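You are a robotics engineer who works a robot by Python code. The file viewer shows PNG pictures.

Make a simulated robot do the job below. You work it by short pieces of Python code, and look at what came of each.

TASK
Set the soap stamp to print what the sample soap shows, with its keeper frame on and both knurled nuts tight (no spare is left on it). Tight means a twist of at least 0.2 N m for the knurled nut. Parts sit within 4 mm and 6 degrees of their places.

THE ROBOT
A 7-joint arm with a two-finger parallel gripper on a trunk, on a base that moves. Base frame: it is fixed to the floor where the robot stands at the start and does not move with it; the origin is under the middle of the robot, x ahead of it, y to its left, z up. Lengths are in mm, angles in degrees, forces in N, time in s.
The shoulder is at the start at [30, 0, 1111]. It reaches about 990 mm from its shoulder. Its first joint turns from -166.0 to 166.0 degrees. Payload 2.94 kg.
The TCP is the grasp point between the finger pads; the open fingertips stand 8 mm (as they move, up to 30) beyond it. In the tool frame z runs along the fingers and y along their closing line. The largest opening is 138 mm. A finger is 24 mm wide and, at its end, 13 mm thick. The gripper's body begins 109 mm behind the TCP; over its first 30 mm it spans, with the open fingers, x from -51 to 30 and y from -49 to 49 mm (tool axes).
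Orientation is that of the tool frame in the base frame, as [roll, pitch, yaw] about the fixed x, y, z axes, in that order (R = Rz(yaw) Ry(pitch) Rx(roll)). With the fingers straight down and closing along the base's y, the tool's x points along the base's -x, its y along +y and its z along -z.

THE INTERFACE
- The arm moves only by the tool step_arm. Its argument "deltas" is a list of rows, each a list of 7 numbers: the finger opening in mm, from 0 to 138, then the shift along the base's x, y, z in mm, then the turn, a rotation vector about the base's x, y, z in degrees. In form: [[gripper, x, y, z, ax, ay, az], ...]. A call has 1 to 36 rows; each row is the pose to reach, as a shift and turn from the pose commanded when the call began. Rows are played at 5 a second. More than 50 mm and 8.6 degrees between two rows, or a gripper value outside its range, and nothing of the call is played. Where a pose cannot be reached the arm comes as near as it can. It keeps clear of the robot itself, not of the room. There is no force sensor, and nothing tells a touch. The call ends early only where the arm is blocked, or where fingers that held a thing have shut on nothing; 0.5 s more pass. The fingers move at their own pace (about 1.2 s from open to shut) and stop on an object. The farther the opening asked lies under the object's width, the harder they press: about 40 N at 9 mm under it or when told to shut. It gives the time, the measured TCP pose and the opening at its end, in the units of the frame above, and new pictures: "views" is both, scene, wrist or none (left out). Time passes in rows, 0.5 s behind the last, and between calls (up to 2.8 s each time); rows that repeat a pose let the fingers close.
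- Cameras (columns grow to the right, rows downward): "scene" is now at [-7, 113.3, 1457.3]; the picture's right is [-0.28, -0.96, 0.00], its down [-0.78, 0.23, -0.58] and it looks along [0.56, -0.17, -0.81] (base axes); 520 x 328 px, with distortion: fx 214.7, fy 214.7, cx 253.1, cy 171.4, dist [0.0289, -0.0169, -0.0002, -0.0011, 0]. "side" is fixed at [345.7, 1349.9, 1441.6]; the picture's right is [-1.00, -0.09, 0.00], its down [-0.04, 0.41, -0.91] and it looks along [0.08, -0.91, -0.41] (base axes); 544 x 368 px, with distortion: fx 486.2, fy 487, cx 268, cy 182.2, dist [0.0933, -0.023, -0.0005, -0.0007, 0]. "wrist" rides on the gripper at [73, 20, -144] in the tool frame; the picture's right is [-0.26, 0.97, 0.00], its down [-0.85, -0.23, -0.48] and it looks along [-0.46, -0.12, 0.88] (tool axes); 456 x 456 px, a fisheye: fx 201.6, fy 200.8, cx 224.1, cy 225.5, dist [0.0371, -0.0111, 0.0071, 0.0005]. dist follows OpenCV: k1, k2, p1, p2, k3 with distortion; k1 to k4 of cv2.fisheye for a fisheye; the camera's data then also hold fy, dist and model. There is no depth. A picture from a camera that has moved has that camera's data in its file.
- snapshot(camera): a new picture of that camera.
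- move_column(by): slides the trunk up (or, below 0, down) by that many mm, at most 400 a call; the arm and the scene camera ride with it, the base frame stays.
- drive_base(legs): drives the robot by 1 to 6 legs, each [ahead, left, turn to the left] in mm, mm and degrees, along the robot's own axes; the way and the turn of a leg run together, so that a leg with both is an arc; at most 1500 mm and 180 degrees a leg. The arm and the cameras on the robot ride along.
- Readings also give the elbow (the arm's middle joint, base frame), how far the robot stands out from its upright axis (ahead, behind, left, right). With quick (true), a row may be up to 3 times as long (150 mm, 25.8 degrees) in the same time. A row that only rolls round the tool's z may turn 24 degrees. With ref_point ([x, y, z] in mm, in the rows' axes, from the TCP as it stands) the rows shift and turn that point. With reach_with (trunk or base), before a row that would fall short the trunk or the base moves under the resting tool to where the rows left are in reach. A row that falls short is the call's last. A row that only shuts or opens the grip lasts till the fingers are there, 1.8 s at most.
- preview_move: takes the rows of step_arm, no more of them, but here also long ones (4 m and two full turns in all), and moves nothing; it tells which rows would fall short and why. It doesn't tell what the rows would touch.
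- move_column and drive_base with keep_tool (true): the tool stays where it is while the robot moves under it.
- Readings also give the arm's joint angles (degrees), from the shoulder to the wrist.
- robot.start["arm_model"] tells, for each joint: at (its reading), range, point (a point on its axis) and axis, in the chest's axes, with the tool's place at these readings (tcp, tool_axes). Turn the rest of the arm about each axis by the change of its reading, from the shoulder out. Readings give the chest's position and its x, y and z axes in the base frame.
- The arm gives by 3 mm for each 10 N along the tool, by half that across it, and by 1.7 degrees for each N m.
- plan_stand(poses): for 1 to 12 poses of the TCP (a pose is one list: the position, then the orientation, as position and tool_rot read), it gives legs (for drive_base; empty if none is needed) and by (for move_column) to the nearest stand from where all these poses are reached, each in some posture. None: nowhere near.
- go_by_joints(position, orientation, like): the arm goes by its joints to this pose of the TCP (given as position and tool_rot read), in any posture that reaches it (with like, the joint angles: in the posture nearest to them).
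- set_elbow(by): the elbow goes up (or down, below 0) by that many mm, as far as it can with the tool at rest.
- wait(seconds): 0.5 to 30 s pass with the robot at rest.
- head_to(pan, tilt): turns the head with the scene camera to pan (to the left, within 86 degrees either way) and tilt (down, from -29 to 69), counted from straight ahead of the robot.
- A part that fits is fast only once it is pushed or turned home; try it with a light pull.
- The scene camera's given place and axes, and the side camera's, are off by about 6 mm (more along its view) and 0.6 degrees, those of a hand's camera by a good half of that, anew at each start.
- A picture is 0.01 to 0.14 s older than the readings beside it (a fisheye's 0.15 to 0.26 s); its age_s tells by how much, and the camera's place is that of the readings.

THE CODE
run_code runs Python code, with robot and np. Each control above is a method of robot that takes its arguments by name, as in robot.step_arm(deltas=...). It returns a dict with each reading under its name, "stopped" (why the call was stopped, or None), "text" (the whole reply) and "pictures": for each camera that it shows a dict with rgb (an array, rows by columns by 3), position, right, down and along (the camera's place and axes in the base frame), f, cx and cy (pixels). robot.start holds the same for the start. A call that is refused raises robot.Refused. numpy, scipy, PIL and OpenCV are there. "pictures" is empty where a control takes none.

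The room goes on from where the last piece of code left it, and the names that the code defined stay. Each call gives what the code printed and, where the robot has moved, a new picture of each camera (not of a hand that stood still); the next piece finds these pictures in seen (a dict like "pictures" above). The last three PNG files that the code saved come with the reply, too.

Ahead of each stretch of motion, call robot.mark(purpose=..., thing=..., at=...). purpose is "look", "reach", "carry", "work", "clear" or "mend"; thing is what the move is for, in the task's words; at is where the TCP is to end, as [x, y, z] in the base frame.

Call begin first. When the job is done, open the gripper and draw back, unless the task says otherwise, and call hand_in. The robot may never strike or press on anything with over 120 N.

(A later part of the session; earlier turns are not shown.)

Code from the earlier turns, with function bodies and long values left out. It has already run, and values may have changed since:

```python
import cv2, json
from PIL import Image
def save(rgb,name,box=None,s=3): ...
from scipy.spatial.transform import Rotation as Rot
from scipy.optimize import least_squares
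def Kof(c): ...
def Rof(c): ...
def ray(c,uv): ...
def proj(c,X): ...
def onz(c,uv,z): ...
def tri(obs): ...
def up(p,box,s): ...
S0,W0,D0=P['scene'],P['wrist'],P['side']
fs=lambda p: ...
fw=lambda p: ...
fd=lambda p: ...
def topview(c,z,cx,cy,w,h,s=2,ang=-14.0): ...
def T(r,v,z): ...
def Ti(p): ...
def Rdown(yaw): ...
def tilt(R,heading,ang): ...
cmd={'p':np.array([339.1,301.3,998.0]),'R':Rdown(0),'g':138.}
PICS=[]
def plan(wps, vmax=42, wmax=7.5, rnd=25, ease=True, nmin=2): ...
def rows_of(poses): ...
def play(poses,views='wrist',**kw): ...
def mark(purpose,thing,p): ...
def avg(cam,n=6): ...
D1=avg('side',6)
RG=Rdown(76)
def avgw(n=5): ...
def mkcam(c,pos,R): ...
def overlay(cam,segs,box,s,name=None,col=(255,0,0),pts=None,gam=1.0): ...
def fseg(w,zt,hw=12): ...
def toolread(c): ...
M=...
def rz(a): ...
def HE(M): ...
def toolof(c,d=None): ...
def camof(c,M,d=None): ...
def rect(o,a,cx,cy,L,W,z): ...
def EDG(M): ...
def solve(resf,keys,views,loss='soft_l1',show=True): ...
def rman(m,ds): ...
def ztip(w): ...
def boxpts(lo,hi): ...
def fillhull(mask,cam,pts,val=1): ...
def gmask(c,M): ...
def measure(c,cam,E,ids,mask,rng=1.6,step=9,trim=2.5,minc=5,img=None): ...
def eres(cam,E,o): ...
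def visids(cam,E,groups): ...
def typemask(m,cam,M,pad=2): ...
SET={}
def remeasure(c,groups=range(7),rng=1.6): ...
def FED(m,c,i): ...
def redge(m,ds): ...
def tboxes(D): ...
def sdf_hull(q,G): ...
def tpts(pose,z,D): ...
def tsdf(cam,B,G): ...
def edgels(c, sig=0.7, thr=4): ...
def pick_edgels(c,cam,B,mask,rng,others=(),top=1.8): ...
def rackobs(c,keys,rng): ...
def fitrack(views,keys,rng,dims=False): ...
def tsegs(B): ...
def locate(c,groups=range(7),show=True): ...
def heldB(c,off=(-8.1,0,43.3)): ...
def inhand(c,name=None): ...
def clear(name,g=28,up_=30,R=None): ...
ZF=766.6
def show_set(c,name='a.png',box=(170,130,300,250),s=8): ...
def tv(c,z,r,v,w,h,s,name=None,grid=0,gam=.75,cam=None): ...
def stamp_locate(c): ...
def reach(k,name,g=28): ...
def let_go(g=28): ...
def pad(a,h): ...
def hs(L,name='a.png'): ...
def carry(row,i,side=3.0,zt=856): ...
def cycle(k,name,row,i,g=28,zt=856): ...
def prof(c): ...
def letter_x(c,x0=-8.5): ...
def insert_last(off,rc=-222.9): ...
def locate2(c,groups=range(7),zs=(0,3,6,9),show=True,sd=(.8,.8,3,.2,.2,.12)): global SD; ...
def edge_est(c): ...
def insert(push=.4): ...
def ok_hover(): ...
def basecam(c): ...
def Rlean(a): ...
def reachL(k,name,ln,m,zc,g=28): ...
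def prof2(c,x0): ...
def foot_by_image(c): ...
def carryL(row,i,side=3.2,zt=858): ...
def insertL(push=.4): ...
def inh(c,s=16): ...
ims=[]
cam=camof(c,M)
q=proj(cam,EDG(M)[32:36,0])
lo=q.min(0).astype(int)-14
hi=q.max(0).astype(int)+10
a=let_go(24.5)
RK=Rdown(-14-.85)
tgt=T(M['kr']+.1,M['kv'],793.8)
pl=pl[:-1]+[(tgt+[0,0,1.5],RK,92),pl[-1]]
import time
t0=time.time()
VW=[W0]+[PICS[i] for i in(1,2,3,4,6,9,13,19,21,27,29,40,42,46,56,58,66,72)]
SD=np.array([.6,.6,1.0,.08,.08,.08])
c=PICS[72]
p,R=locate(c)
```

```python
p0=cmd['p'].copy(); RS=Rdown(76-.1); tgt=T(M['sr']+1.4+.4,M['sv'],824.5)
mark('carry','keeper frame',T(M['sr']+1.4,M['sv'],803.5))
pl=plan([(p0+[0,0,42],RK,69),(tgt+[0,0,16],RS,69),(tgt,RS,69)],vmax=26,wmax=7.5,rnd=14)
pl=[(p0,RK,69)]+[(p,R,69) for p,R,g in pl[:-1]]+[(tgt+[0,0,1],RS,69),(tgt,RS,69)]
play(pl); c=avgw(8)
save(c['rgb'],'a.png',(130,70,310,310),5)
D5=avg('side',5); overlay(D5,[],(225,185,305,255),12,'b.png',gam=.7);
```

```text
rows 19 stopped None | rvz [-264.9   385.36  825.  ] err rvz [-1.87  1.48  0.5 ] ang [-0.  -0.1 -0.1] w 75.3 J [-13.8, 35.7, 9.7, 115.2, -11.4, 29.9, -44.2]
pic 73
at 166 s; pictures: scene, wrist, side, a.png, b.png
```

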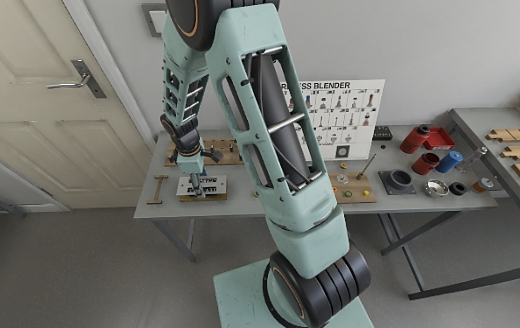

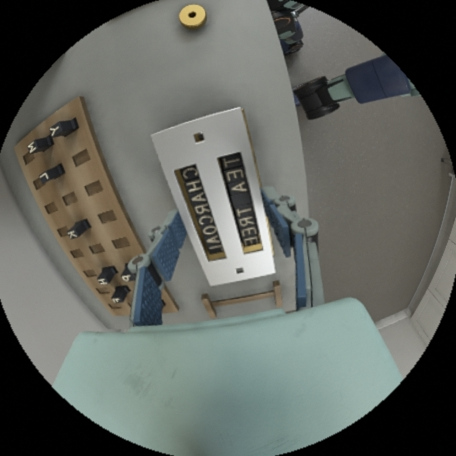

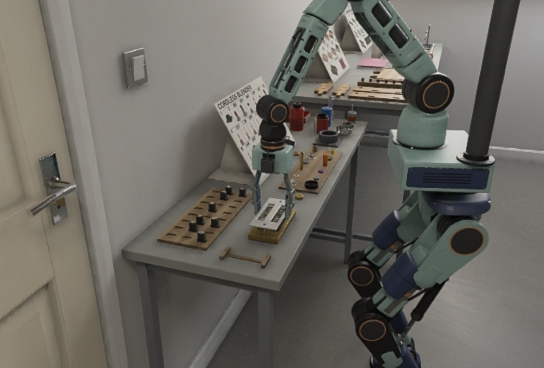

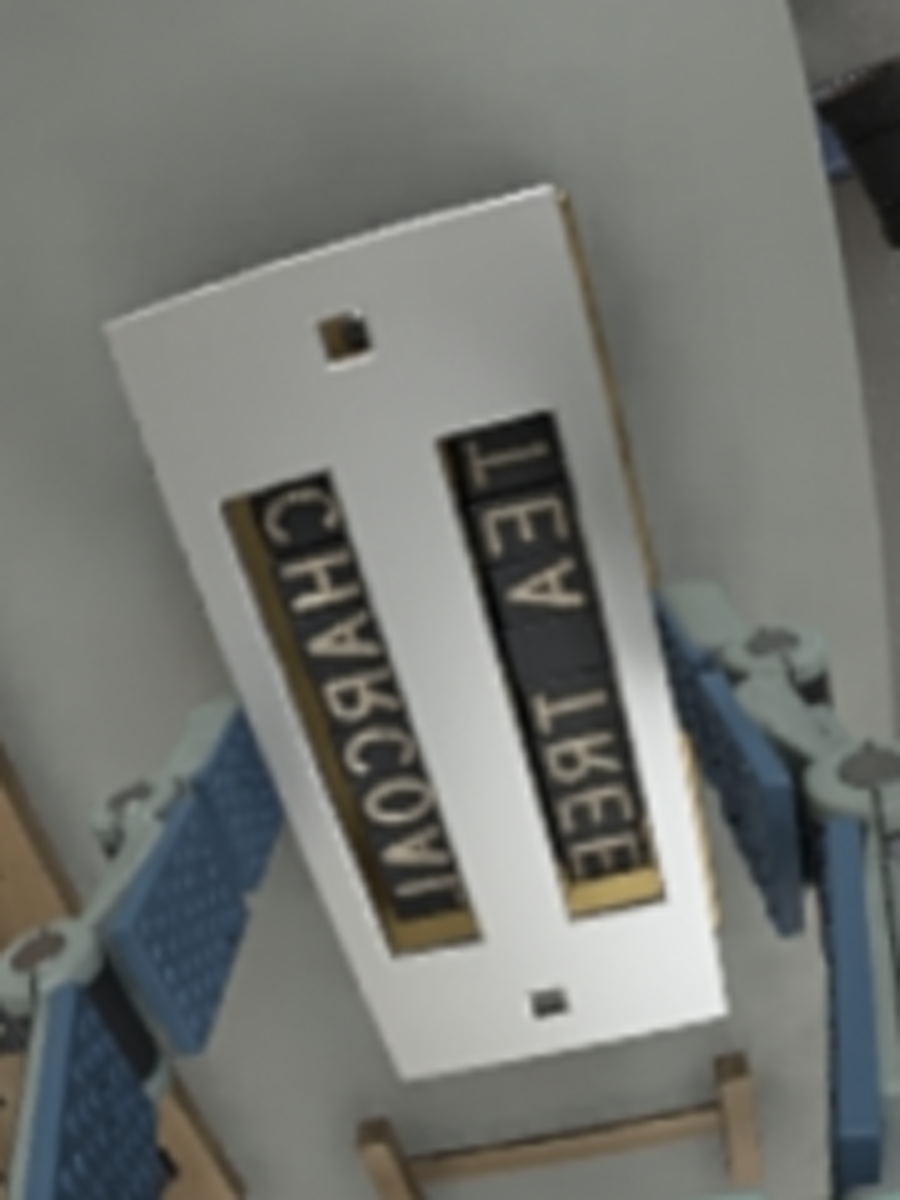

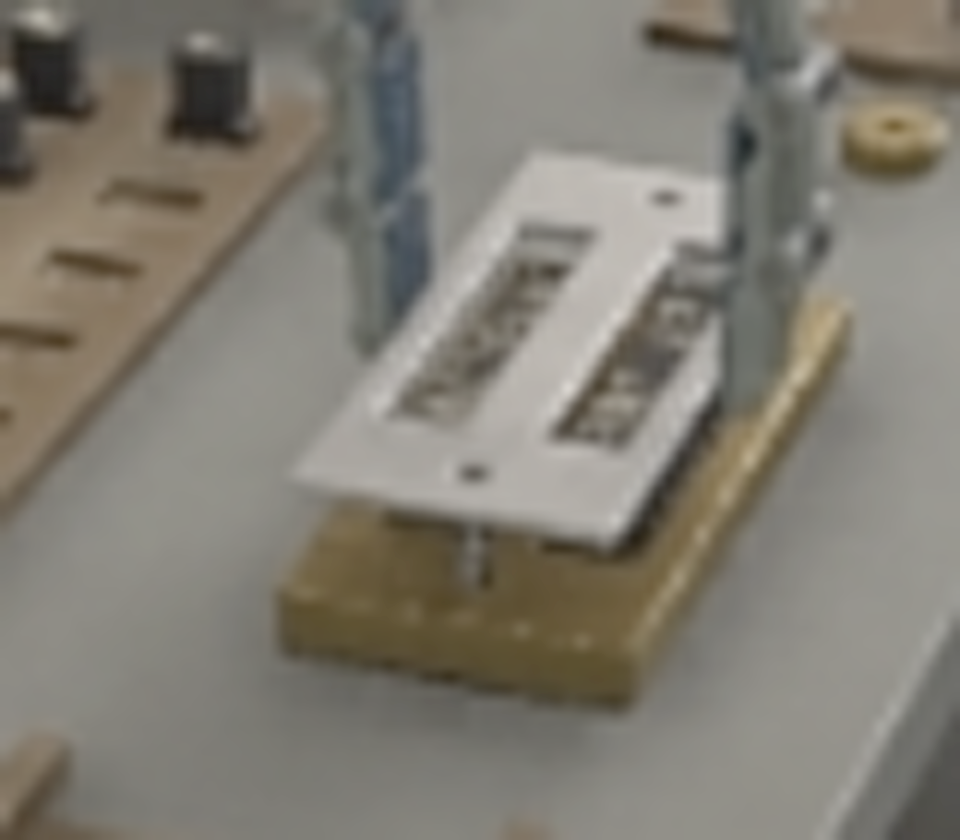

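```python
ZF=767.5
def KED(x):
    E=np.concatenate([rect((0,0),0,0,0,M['kL'],M['kW'],0),rect((0,0),0,0,M['wP']/2,M['wL'],M['wW'],0),rect((0,0),0,0,-M['wP']/2,M['wL'],M['wW'],0),rect((0,0),0,70,0,7,7,0),rect((0,0),0,-70,0,7,7,0)])
    return Rot.from_rotvec(x[3:],degrees=True).apply(E.reshape(-1,3)).reshape(E.shape)+x[:3]
def keeper_in_tool(c,x0):
    cam=mkcam(c,*HE(M)); x=np.array(x0,float)
    for rng in(2.2,1.5):
        o=measure(c,cam,KED(x),range(12),gmask(c,M),rng)
        x=least_squares(lambda x:np.r_[eres(cam,KED(x),o),(x-x0)/[2,2,1,.3,.5,1]],x,loss='soft_l1').x
    return x,o
xk0,_=keeper_in_tool(PICS[72],[-1.4,-.4,20,0,0,0]); xk,o=keeper_in_tool(c,[-1.4,0,20,0,0,0]); print(xk0,xk,len(o))
def letters(c,z,rows=(0,1),sh=(0,0)):
    cam=camof(c,M); m=gmask(c,M); out={}
    for (row,i),s in SET.items():
        if row not in rows or (row,i)==(1,4): continue
        ctr=np.array([s[0]+sh[0],(402.9,364.9)[row]+sh[1]])
        for it in range(1):
            U,V=np.meshgrid(np.arange(-5.9,6,.2)+ctr[0],np.arange(-8.5,8.6,.2)+ctr[1]); q=proj(cam,np.stack([U,V,np.full_like(U,z)],-1)).astype(np.float32)
            if m[q[...,1].astype(int).clip(0,455),q[...,0].astype(int).clip(0,455)].mean()>.03: continue
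            a=cv2.remap(c['flt'][...,2],q[...,0],q[...,1],cv2.INTER_CUBIC); w=np.clip((a-np.percentile(a,25))/(np.percentile(a,97)-np.percentile(a,25))-.3,0,.6)
            out[row,i]=np.array([(w*U).sum(),(w*V).sum()])/w.sum()
    return out
ZL=797.6; obs={}
for i in(16,20,24,28,33,39,42,43,46,47,50,51,55,63,67,71):
    locate(PICS[i],show=False)
    for k,v in letters(PICS[i],ZL).items(): obs.setdefault(k,[]).append(v)
LET={k:np.median(v,0) for k,v in obs.items()}
print({k:(len(v),np.std(v,0).round(2).tolist()) for k,v in obs.items()})
p,R=locate(c,[3])
l=letters(c,ZL); d={k:(l[k]-LET[k]).round(2).tolist() for k in l if k in LET}; print(d)
print('keeper centre',p+R.apply(xk[:3]),'yaw',np.degrees(np.arctan2(*(R*Rot.from_rotvec(xk[3:],degrees=True)).apply([1,0,0])[1::-1])))
```

```text
[-1.39 -0.47 20.1   0.22  0.03  0.18] [-0.74  0.28 19.88 -0.13 -0.57 -0.35] 85
{(0, 0): (1, [0.0, 0.0]), (0, 1): (1, [0.0, 0.0]), (0, 2): (2, [0.24, 0.11]), (0, 3): (6, [1.4, 0.06]), (0, 4): (8, [1.93, 1.45]), (0, 5): (12, [1.27, 1.31]), (0, 6): (13, [1.25, 1.57]), (0, 7): (14, [1.38, 1.54]), (1, 5): (9, [2.19, 2.24]), (1, 6): (11, [1.48, 1.4]), (1, 7): (14, [1.48, 1.84]), (1, 3): (4, [3.34, 2.1]), (1, 1): (1, [0.0, 0.0]), (1, 2): (2, [2.14, 1.18])}
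seen tcp [-264.38  384.86  825.9 ] vs cmd [-1.35  0.98  1.4 ] [ 0.12 -0.11 -0.11] d [ 0.54 -0.2   1.2   0.04 -0.02 -0.01] n 57
{(0, 0): [-0.16, -3.35], (0, 1): [0.46, -2.36], (0, 2): [-0.01, -1.45], (0, 3): [-0.22, -1.92], (0, 4): [-0.08, -1.33], (0, 5): [0.07, -1.46], (0, 6): [-0.38, -1.39], (0, 7): [1.0, -2.69], (1, 1): [5.53, 1.1], (1, 2): [-0.42, 4.81], (1, 3): [-1.94, 3.65], (1, 5): [-0.15, -1.57], (1, 6): [3.25, -0.06], (1, 7): [4.05, 0.8]}
keeper centre [-265.08  384.62  806.02] yaw 0.14208294914612976
at 166 s; pictures: none, as the robot has not moved
```

```python
placed={(0,0):8,(0,1):12,(0,2):16,(0,3):20,(0,4):24,(0,5):28,(0,6):33,(0,7):39,(1,0):43,(1,1):47,(1,2):55,(1,3):55,(1,5):63,(1,6):67,(1,7):71}
obs={}
def letters(c,z,sh=(0,0),keys=None):
    cam=camof(c,M); out={}
    for k in keys or placed:
        ctr=np.array([SET[k][0]+sh[0],(402.9,364.9)[k[0]]+sh[1]])
        U,V=np.meshgrid(np.arange(-5.9,6,.2)+ctr[0],np.arange(-8.2,8.3,.2)+ctr[1]); q=proj(cam,np.stack([U,V,np.full_like(U,z)],-1)).astype(np.float32)
        a=cv2.remap(c['flt'][...,2],q[...,0],q[...,1],cv2.INTER_CUBIC); w=np.clip((a-np.percentile(a,25))/(np.percentile(a,97)-np.percentile(a,25))-.3,0,.5)
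        out[k]=np.array([(w*U).sum(),(w*V).sum()])/w.sum()
    return out
vis={20:[(0,i) for i in range(4)],24:[(0,i) for i in range(5)],28:[(0,i) for i in range(6)],33:[(0,i) for i in range(7)],39:[(0,i) for i in range(8)],43:[(0,i) for i in range(2,8)],47:[(0,i) for i in range(3,8)],
 55:[(1,i) for i in range(4)],59:[(1,i) for i in range(4)],63:[(1,i) for i in(0,1,2,3,5)],67:[(1,i) for i in(0,1,2,3,5,6)],71:[(1,i) for i in(0,1,2,3,5,6,7)]}
for i,ks in vis.items():
    locate(PICS[i],show=False)
    for k,v in letters(PICS[i],ZL,keys=ks).items(): obs.setdefault(k,[]).append(v)
LET={k:np.median(v,0) for k,v in obs.items()}
l=letters(c,ZL,(0,-1.3))
for k in LET: print(k,LET[k],np.std(obs[k],0),l[k]-LET[k])
KW=p+R.apply(KED(xk).reshape(-1,3)); KW=KW.reshape(-1,2,3)
overlay(camof(c,M),KW,(140,95,290,295),7,'a.png',gam=.7,pts=o[:,2:4])
Image.fromarray(np.vstack([tv(c,806,-264.8,384,180,84,8,None,10,gam=.6),tv(c,796.5,-264.8,384,180,84,8,None,10,gam=.6)])).save('b.png')
```

```text
(0, 0) [-306.1   401.13] [0.12 0.45] [-0.79 -5.67]
(0, 1) [-295.7   402.58] [0.32 0.27] [ 0.19 -4.61]
(0, 2) [-283.93  402.34] [0.19 0.29] [ 0.21 -4.12]
(0, 3) [-270.85  402.98] [0.42 0.09] [-0.5  -4.65]
(0, 4) [-259.66  403.12] [0.24 0.28] [-0.08 -4.11]
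(0, 5) [-248.06  402.5 ] [0.25 0.4 ] [ 0.16 -3.82]
(0, 6) [-236.01  402.67] [0.19 0.41] [-0.2  -3.18]
(0, 7) [-222.06  401.91] [0.16 0.23] [ 0.54 -5.33]
(1, 0) [-306.39  364.35] [0.19 0.37] [-0.83 -1.31]
(1, 1) [-294.62  364.41] [0.19 0.65] [ 0.36 -0.78]
(1, 2) [-283.47  365.75] [0.13 0.14] [ 0.48 -0.8 ]
(1, 3) [-271.89  366.25] [0.07 0.15] [-0.01 -1.14]
(1, 5) [-248.26  364.13] [0.42 0.16] [-0.02  0.03]
(1, 6) [-234.42  364.56] [0.17 0.14] [-0.5   0.65]
(1, 7) [-222.63  365.92] [0. 0.] [ 0.53 -1.54]
at 166 s; pictures: a.png, b.png
```

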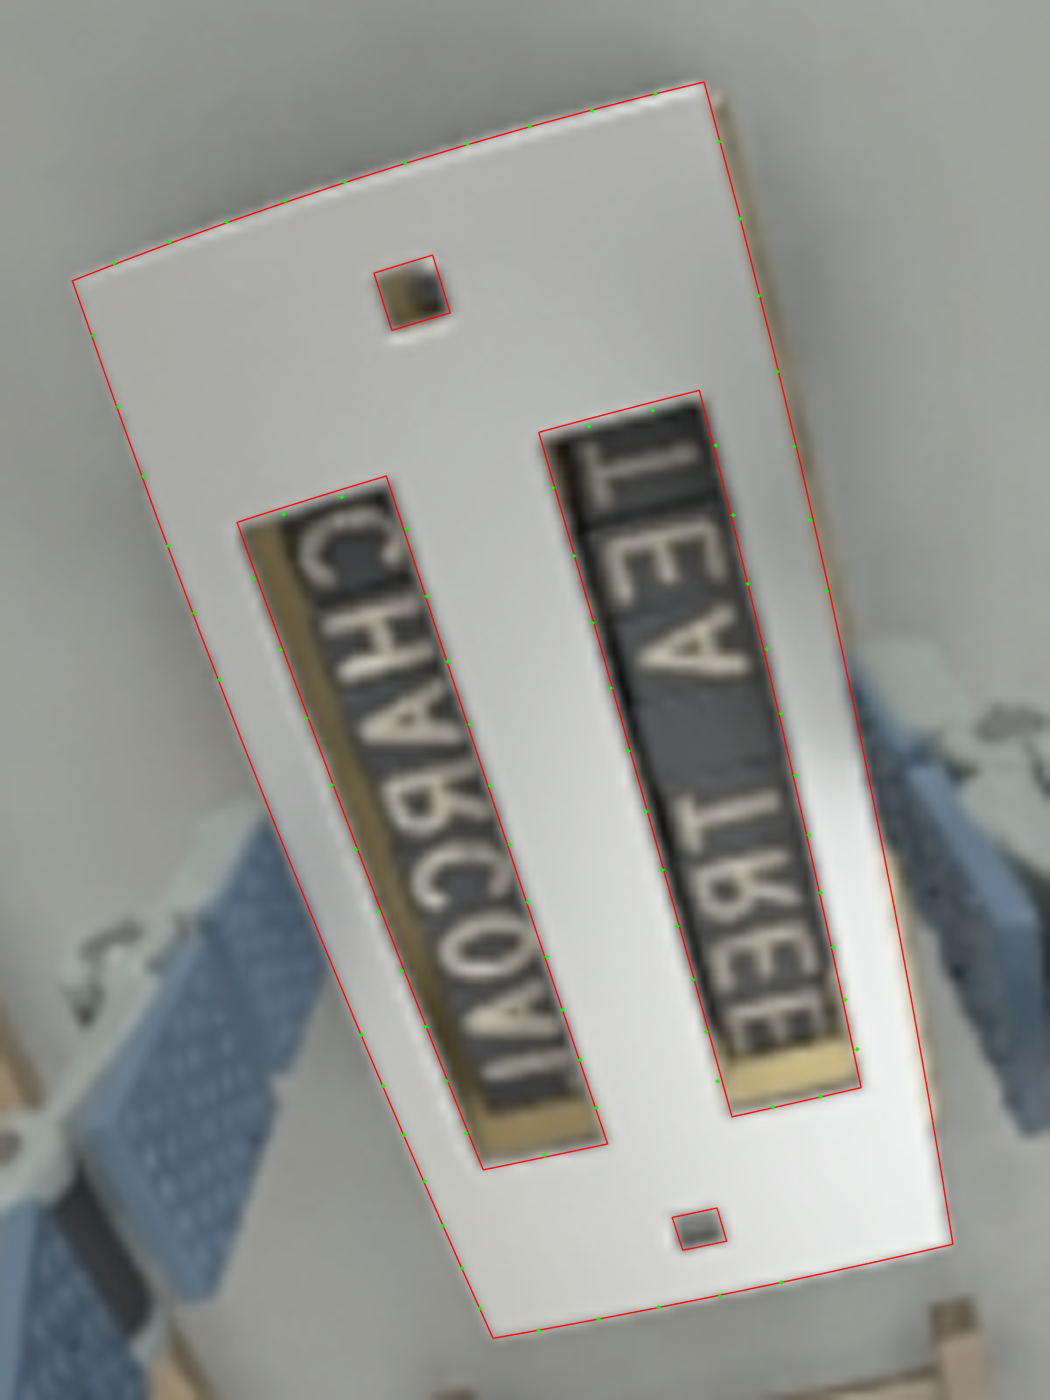

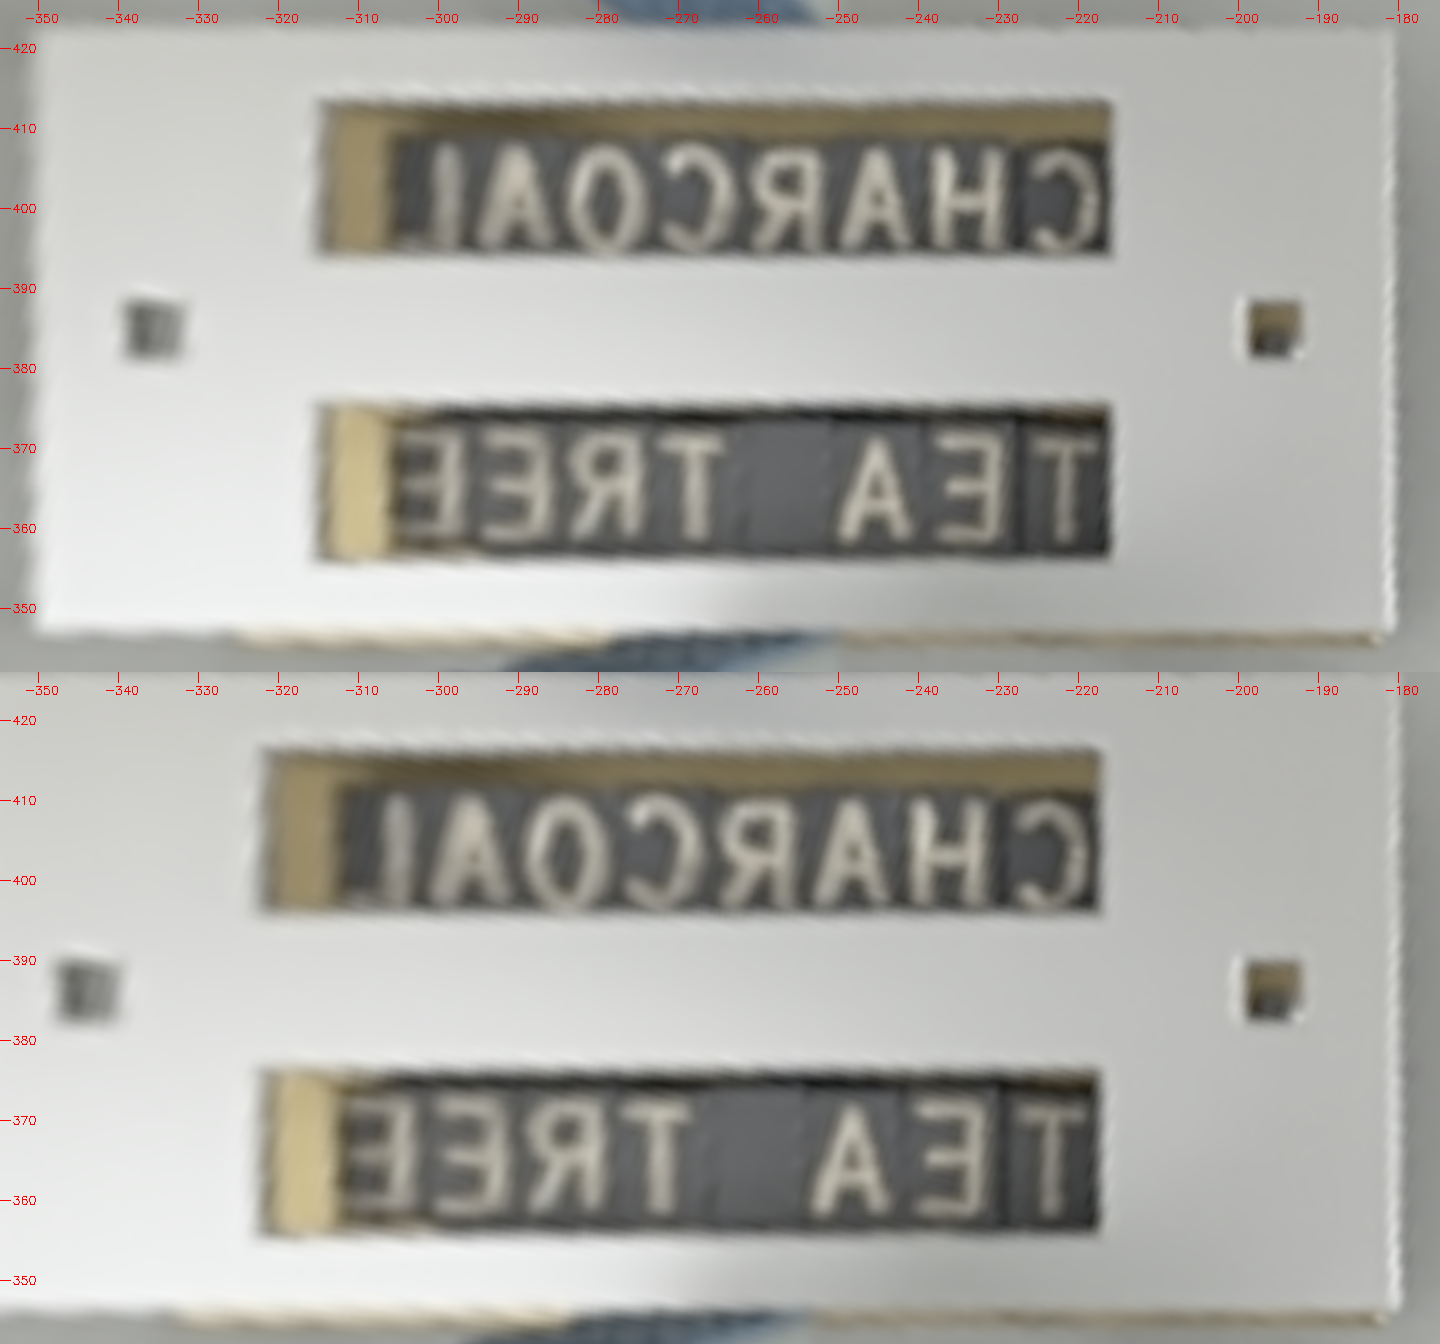

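```python
q=Ti(cmd['p']); RS=Rdown(76-.25); r_,v_=q[0]+.45,q[1]-.9
play([(T(r_,v_,q[2]-1.5),RS,69),(T(r_,v_,q[2]-4.5),RS,69),(T(r_,v_,q[2]-7.5),RS,69),(T(r_,v_,q[2]-10),RS,69)])
def kcheck():
    global xk
    c=avgw(6); p,R=locate2(c,[3],zs=(0,3)); xk,o=keeper_in_tool(c,xk); kc=p+R.apply(xk[:3]); print('keeper in tool',xk,'centre',kc)
    tv(c,kc[2],-264.8,384,180,90,8,'a.png',10,gam=.6); return c
c=kcheck()
```

```text
rows 4 stopped None | rvz [-263.13  382.81  815.  ] err rvz [-0.55 -0.17  0.5 ] ang [-0.   -0.1   0.05] w 75.3 J [-14.1, 36.9, 9.3, 115.4, -11.8, 28.4, -43.8]
pic 74
seen tcp [-263.41  383.56  814.58] vs cmd [-0.83  0.58  0.08] [0.13 0.01 0.03] d [-0.16 -0.07 -0.01  0.1   0.05 -0.01] n 55
keeper in tool [-0.76  0.2  19.71 -0.28 -0.41 -0.31] centre [-264.17  383.41  794.86]
at 168 s; pictures: scene, wrist, side, a.png
```

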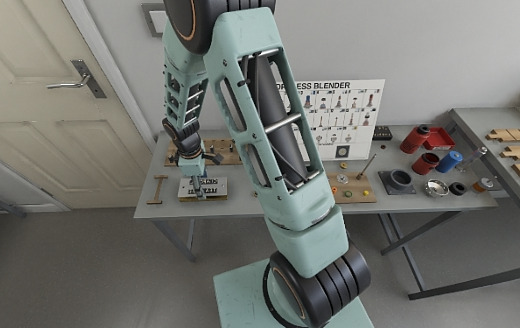

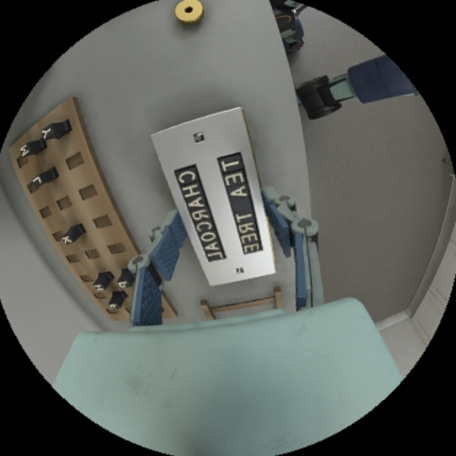

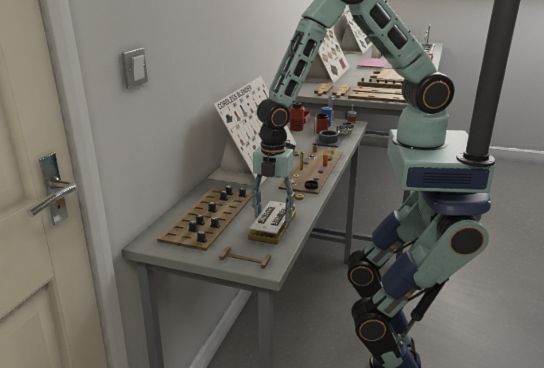

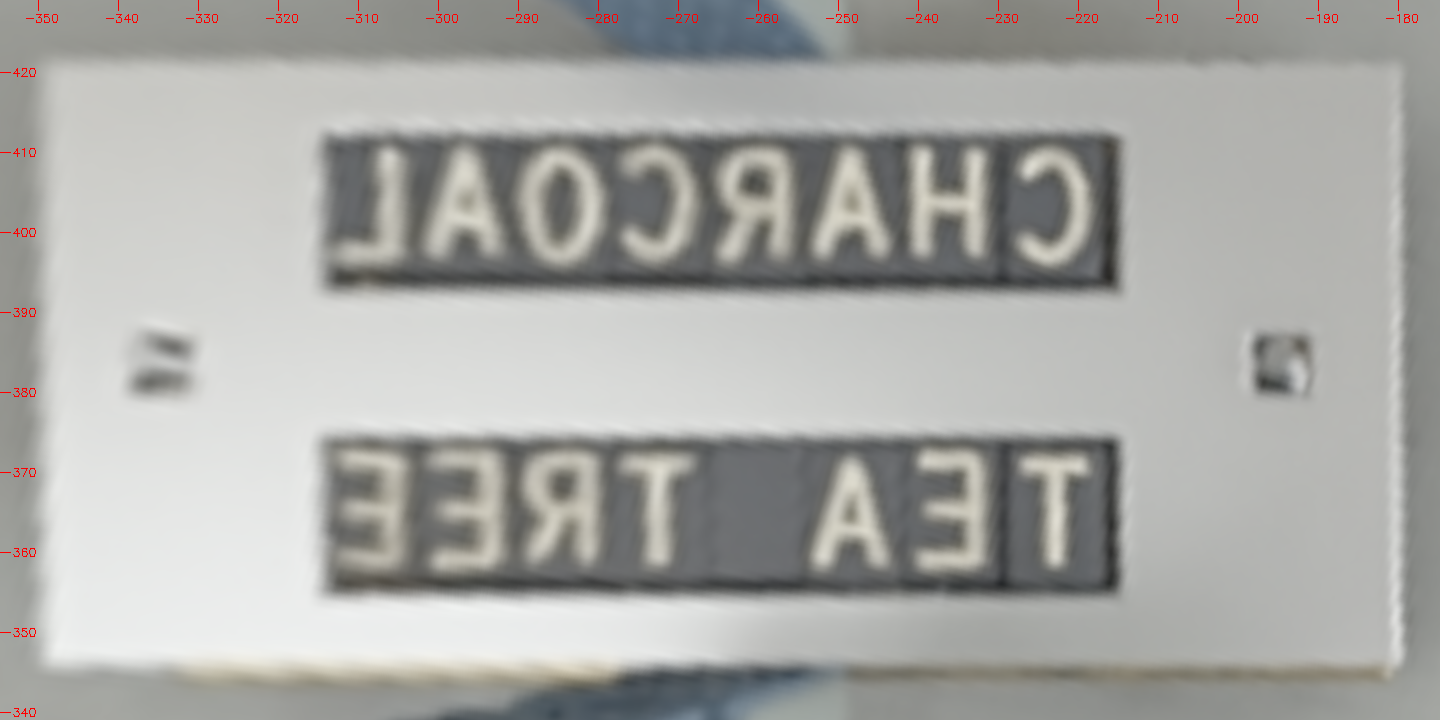

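```python
r_,v_=r_-.25,v_+.25
play([(T(r_,v_,811),RS,69),(T(r_,v_,807),RS,69),(T(r_,v_,804),RS,69),(T(r_,v_,802.6),RS,69)])
c=kcheck()
p,R=toolof(c)
if p[2]<806 and abs(xk[2]-19.8)<1.5:
    c=clear('keeper frame',86,32); locate(c,[0,3]); p,R=toolof(c)
    xk2,o=keeper_in_tool(c,np.r_[R.inv().apply(np.array([M['sr'],M['sv'],M['sz']+3])-p),0,0,0]); print('keeper',p+R.apply(xk2[:3]),xk2[3:])
    tv(c,M['sz']+3,-264.8,384,190,100,7,'b.png',10,gam=.7)
    D5=avg('side',5); overlay(D5,[],(225,185,305,255),12,'c.png',gam=.7);
```

```text
rows 4 stopped None | rvz [-263.13  382.81  805.2 ] err rvz [-0.3  -0.42  2.6 ] ang [-0.1  -0.1   0.05] w 75.3 J [-14.3, 38.2, 9.0, 115.2, -12.1, 27.4, -43.7]
pic 75
seen tcp [-263.05  383.31  805.04] vs cmd [-0.23  0.08  2.44] [-0.05 -0.05  0.09] d [ 0.17  0.17 -0.68  0.02 -0.01  0.01] n 53
keeper in tool [-0.76  0.33 19.63 -0.36 -0.39 -0.31] centre [-263.8   382.96  785.4 ]
rows 4 stopped None | rvz [-262.5   383.59  834.  ] err rvz [ 0.33  0.36 -0.6 ] ang [ 0.   -0.    0.05] w 86.2 J [-13.1, 34.2, 10.3, 115.5, -11.2, 31.1, -44.5]
pic 76
seen tcp [-264.6   383.54  831.86] vs cmd [-1.78  0.31 -2.74] [ 0.05 -0.09 -0.06] d [-1.7  -0.12 -2.43  0.06 -0.08 -0.14] n 85
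keeper [-264.75  383.22  779.75] [-0.43 -0.71 -0.35]
at 170 s; pictures: scene, wrist, side, a.png, b.png, c.png
```

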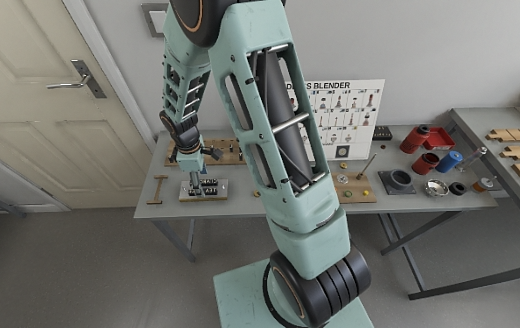

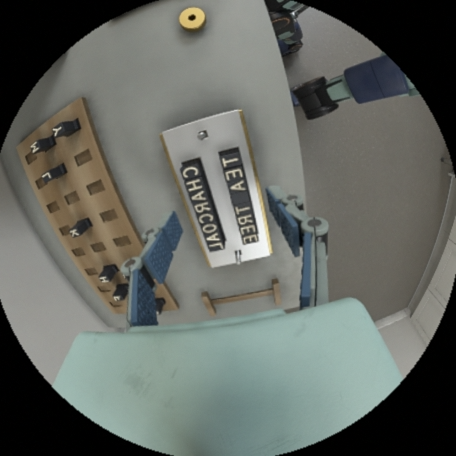

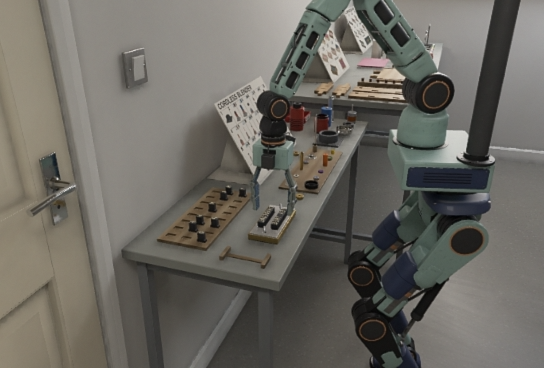

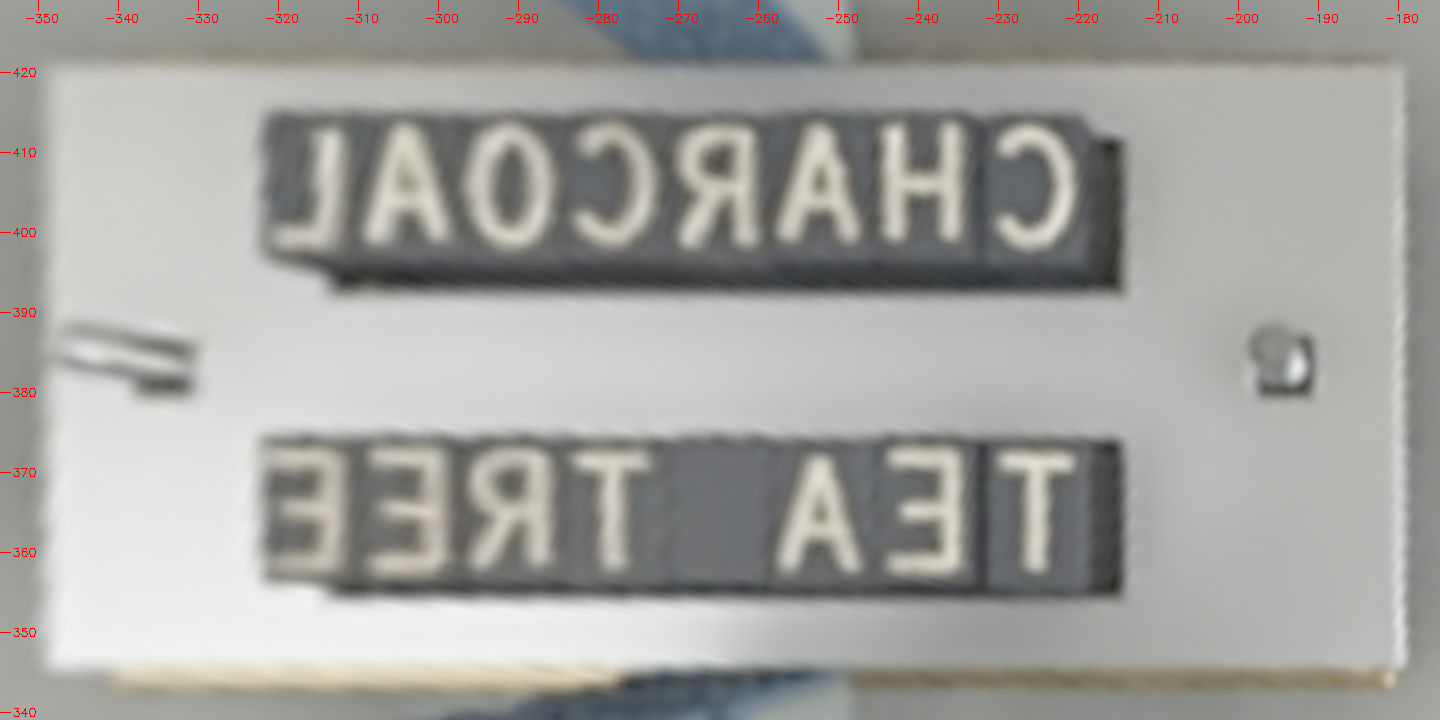

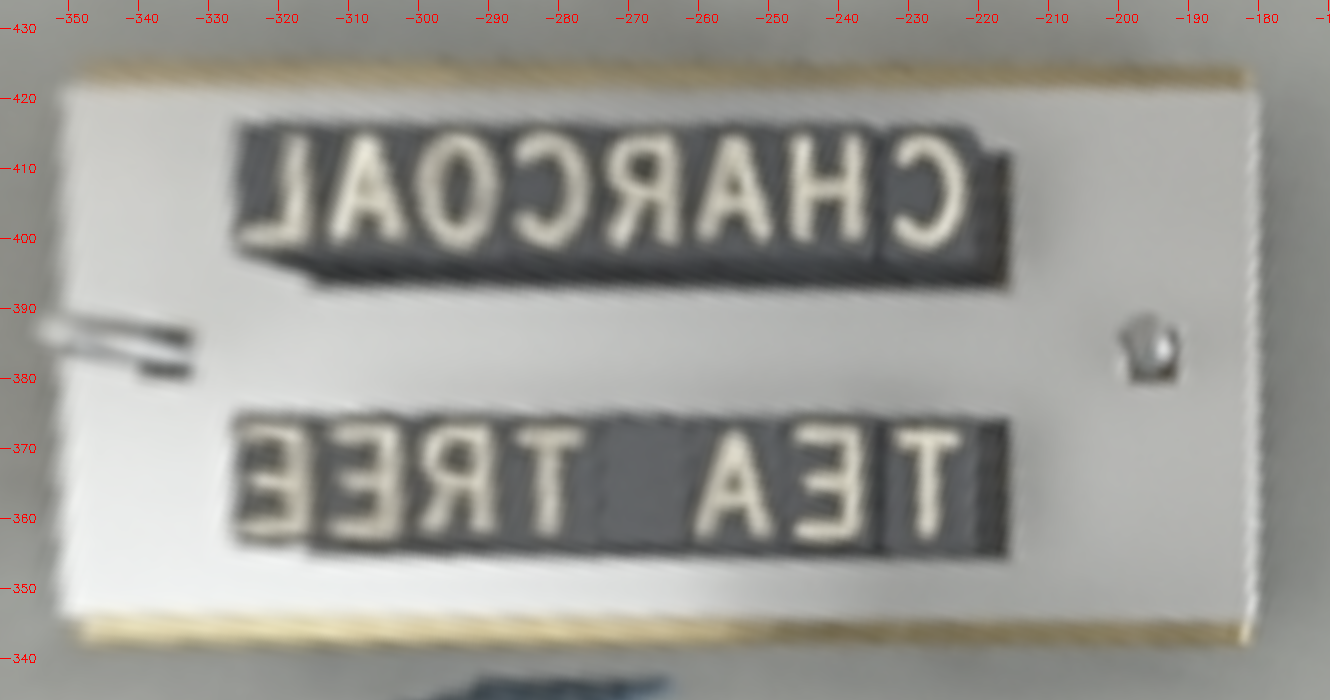

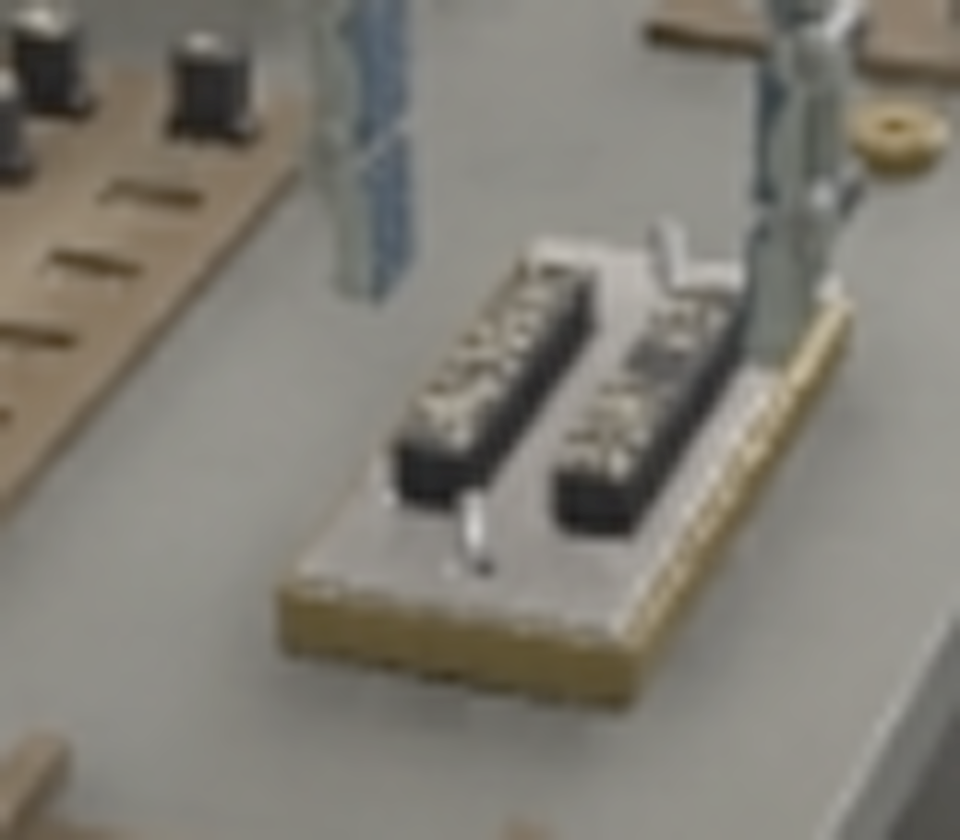

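```python
def cyl(x,D,h,z0,n=40):
    a=np.linspace(0,2*np.pi,n,endpoint=False); q=np.c_[x[0]+D/2*np.cos(a),x[1]+D/2*np.sin(a)]
    return np.r_[np.c_[q,np.full(n,z0)],np.c_[q,np.full(n,z0+h)]]
def ring(x,D,z,n=24):
    a=np.linspace(0,2*np.pi,n+1); q=np.c_[x[0]+D/2*np.cos(a),x[1]+D/2*np.sin(a),np.full(n+1,z)]; return list(zip(q[:-1],q[1:]))
ims=[];ob=[]
for i in(2,44,48,52,68,64,38,70):
    c=PICS[i]; SETb=dict(SET); locate(c,[0,3],show=False); cam=camof(c,M); a=tv(c,768,-78,360,60,60,6,None,10); ims.append(a); print(i,cam['position'])
Image.fromarray(np.vstack([np.hstack(ims[:4]),np.hstack(ims[4:])])).save('a.png')
c=PICS[0]; hs([tv(c,768,270,460,160,140,4,None,20),tv(W0,768,180,430,340,200,2.8,None,20)],'b.png')
ims=[]
for i in(13,21,29,48,52,72):
    c=PICS[i]; cam=camof(c,M)
    for sr in(-334.8,-194.8):
        q=proj(cam,[sr,383.9,787]).astype(int)
        if q.min()>16: ims.append(overlay(cam,ring((sr,383.9),6,M['sz'],10)+ring((sr,383.9),6,797,10),(q[0]-15,q[1]-15,q[0]+15,q[1]+15),8))
n=len(ims)//2; Image.fromarray(np.vstack([np.hstack(ims[:n]),np.hstack(ims[-n:])])).save('c.png')
```

```text
2 [-129.8   549.5  1002.22]
44 [-85.97 599.53 956.88]
48 [-167.73  508.24  956.24]
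52 [-127.06  507.2   956.55]
68 [-88.12 507.58 954.48]
64 [-66.71 598.77 965.  ]
38 [-143.39  381.19  959.54]
70 [-143.14  343.06  959.1 ]
at 170 s; pictures: a.png, b.png, c.png
```

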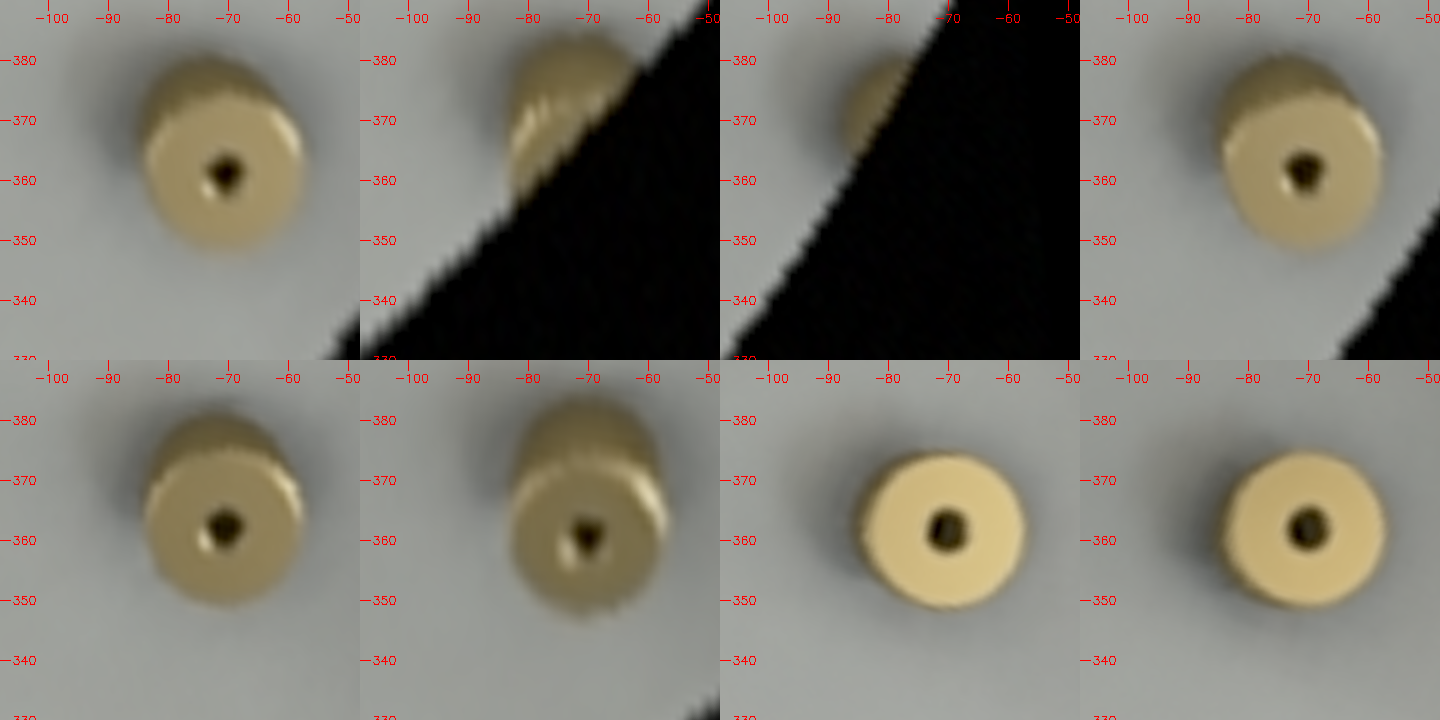

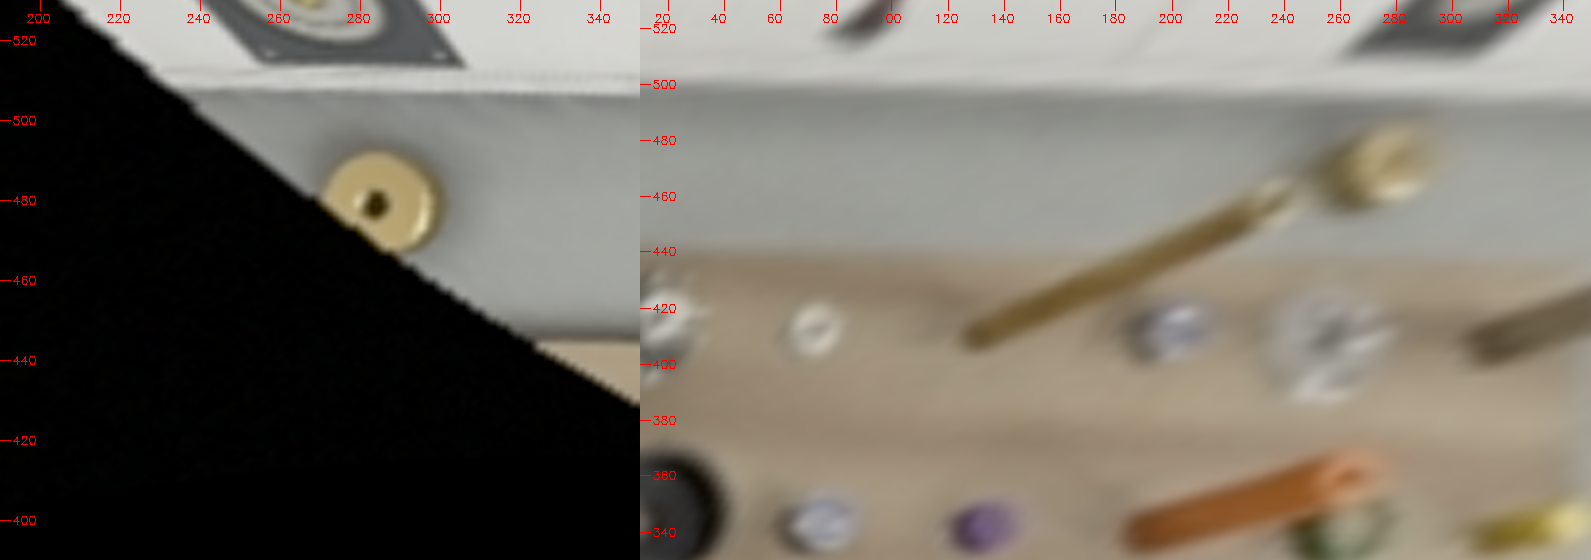

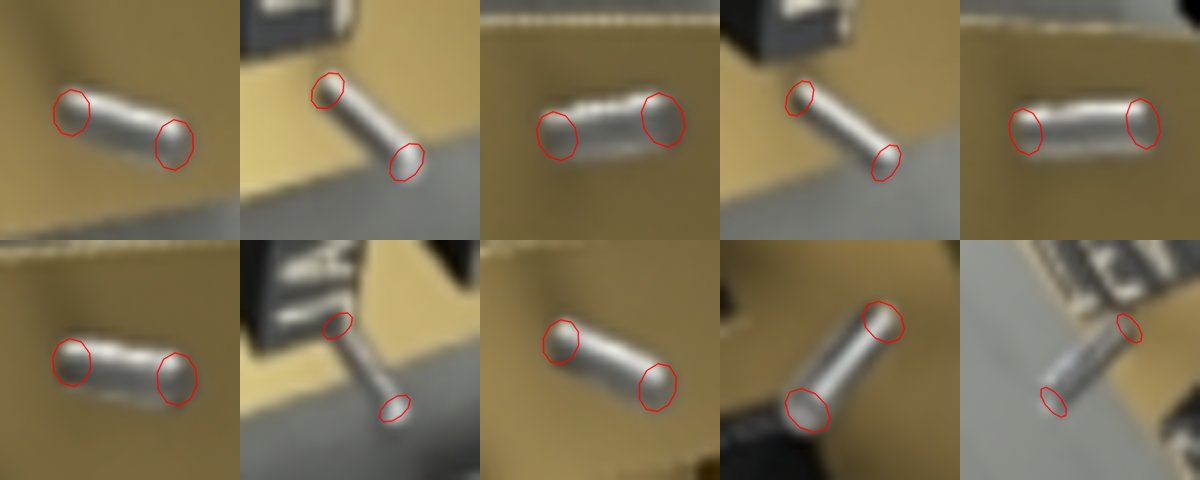

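```python
M.update(kr=-264.7,kv=383.4,ka=0.1,kz=779.3)
_visids=visids
def visids(cam,E,groups): return [i for i in _visids(cam,E,groups) if i not in(1,3)]
GR=[0,3,4]
N1=np.array([-70.3,361.8]); tgt=T(N1[0]+8.3,N1[1],791.2)
mark('reach','knurled nut',tgt)
pl=plan([(tgt+[0,0,42],RG,38),(tgt,RG,38)],vmax=32,rnd=18); pl=pl[:-1]+[(tgt+[0,0,1.5],RG,38),pl[-1]]
play(pl); c=avgw(6); p,R=locate(c,GR)
def fit_nut(c,cam,x0,ztop,mask=None,rng=2.0):
    x=np.array(x0,float)
    for rg in(rng+1,rng,1.5):
        E=np.array(ring(x,26,ztop,28)+ring(x,6.8,ztop,8)); d=cam['position'][:2]-x; d/=np.linalg.norm(d)
        ids=[i for i in range(28) if (E[i].mean(0)[:2]-x)@d<-1]+list(range(28,36))
        o=measure(c,cam,E,ids,mask,rg,trim=.1,minc=6)
        x=least_squares(lambda x:eres(cam,np.array(ring(x,26,ztop,28)+ring(x,6.8,ztop,8)),o),x,loss='soft_l1').x
    return x,o
x,o=fit_nut(c,camof(c,M),N1,768,gmask(c,M)); print('nut',x,'in tool',R.inv().apply(np.r_[x,768]-p))
overlay(camof(c,M),ring(x,26,768)+ring(x,26,759),(185,175,275,250),11,'a.png',pts=o[:,2:4]);
```

```text
rows 11 stopped None | rvz [-63.29 362.15 790.9 ] err rvz [-1.29  0.35 -0.3 ] ang [ 0.3 -0.2 -0.1] w 37.9 J [9.6, 32.7, 5.8, 134.1, -13.8, 13.6, -67.3]
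pic 77
seen tcp [-63.87 362.11 791.15] vs cmd [-1.87  0.31 -0.05] [ 0.14 -0.12 -0.1 ] d [-0.15  0.09 -0.31 -0.01 -0.02 -0.01] n 22
nut [-70.42 361.61] in tool [-6.6   0.57 23.14]
at 173 s; pictures: scene, wrist, side, a.png
```

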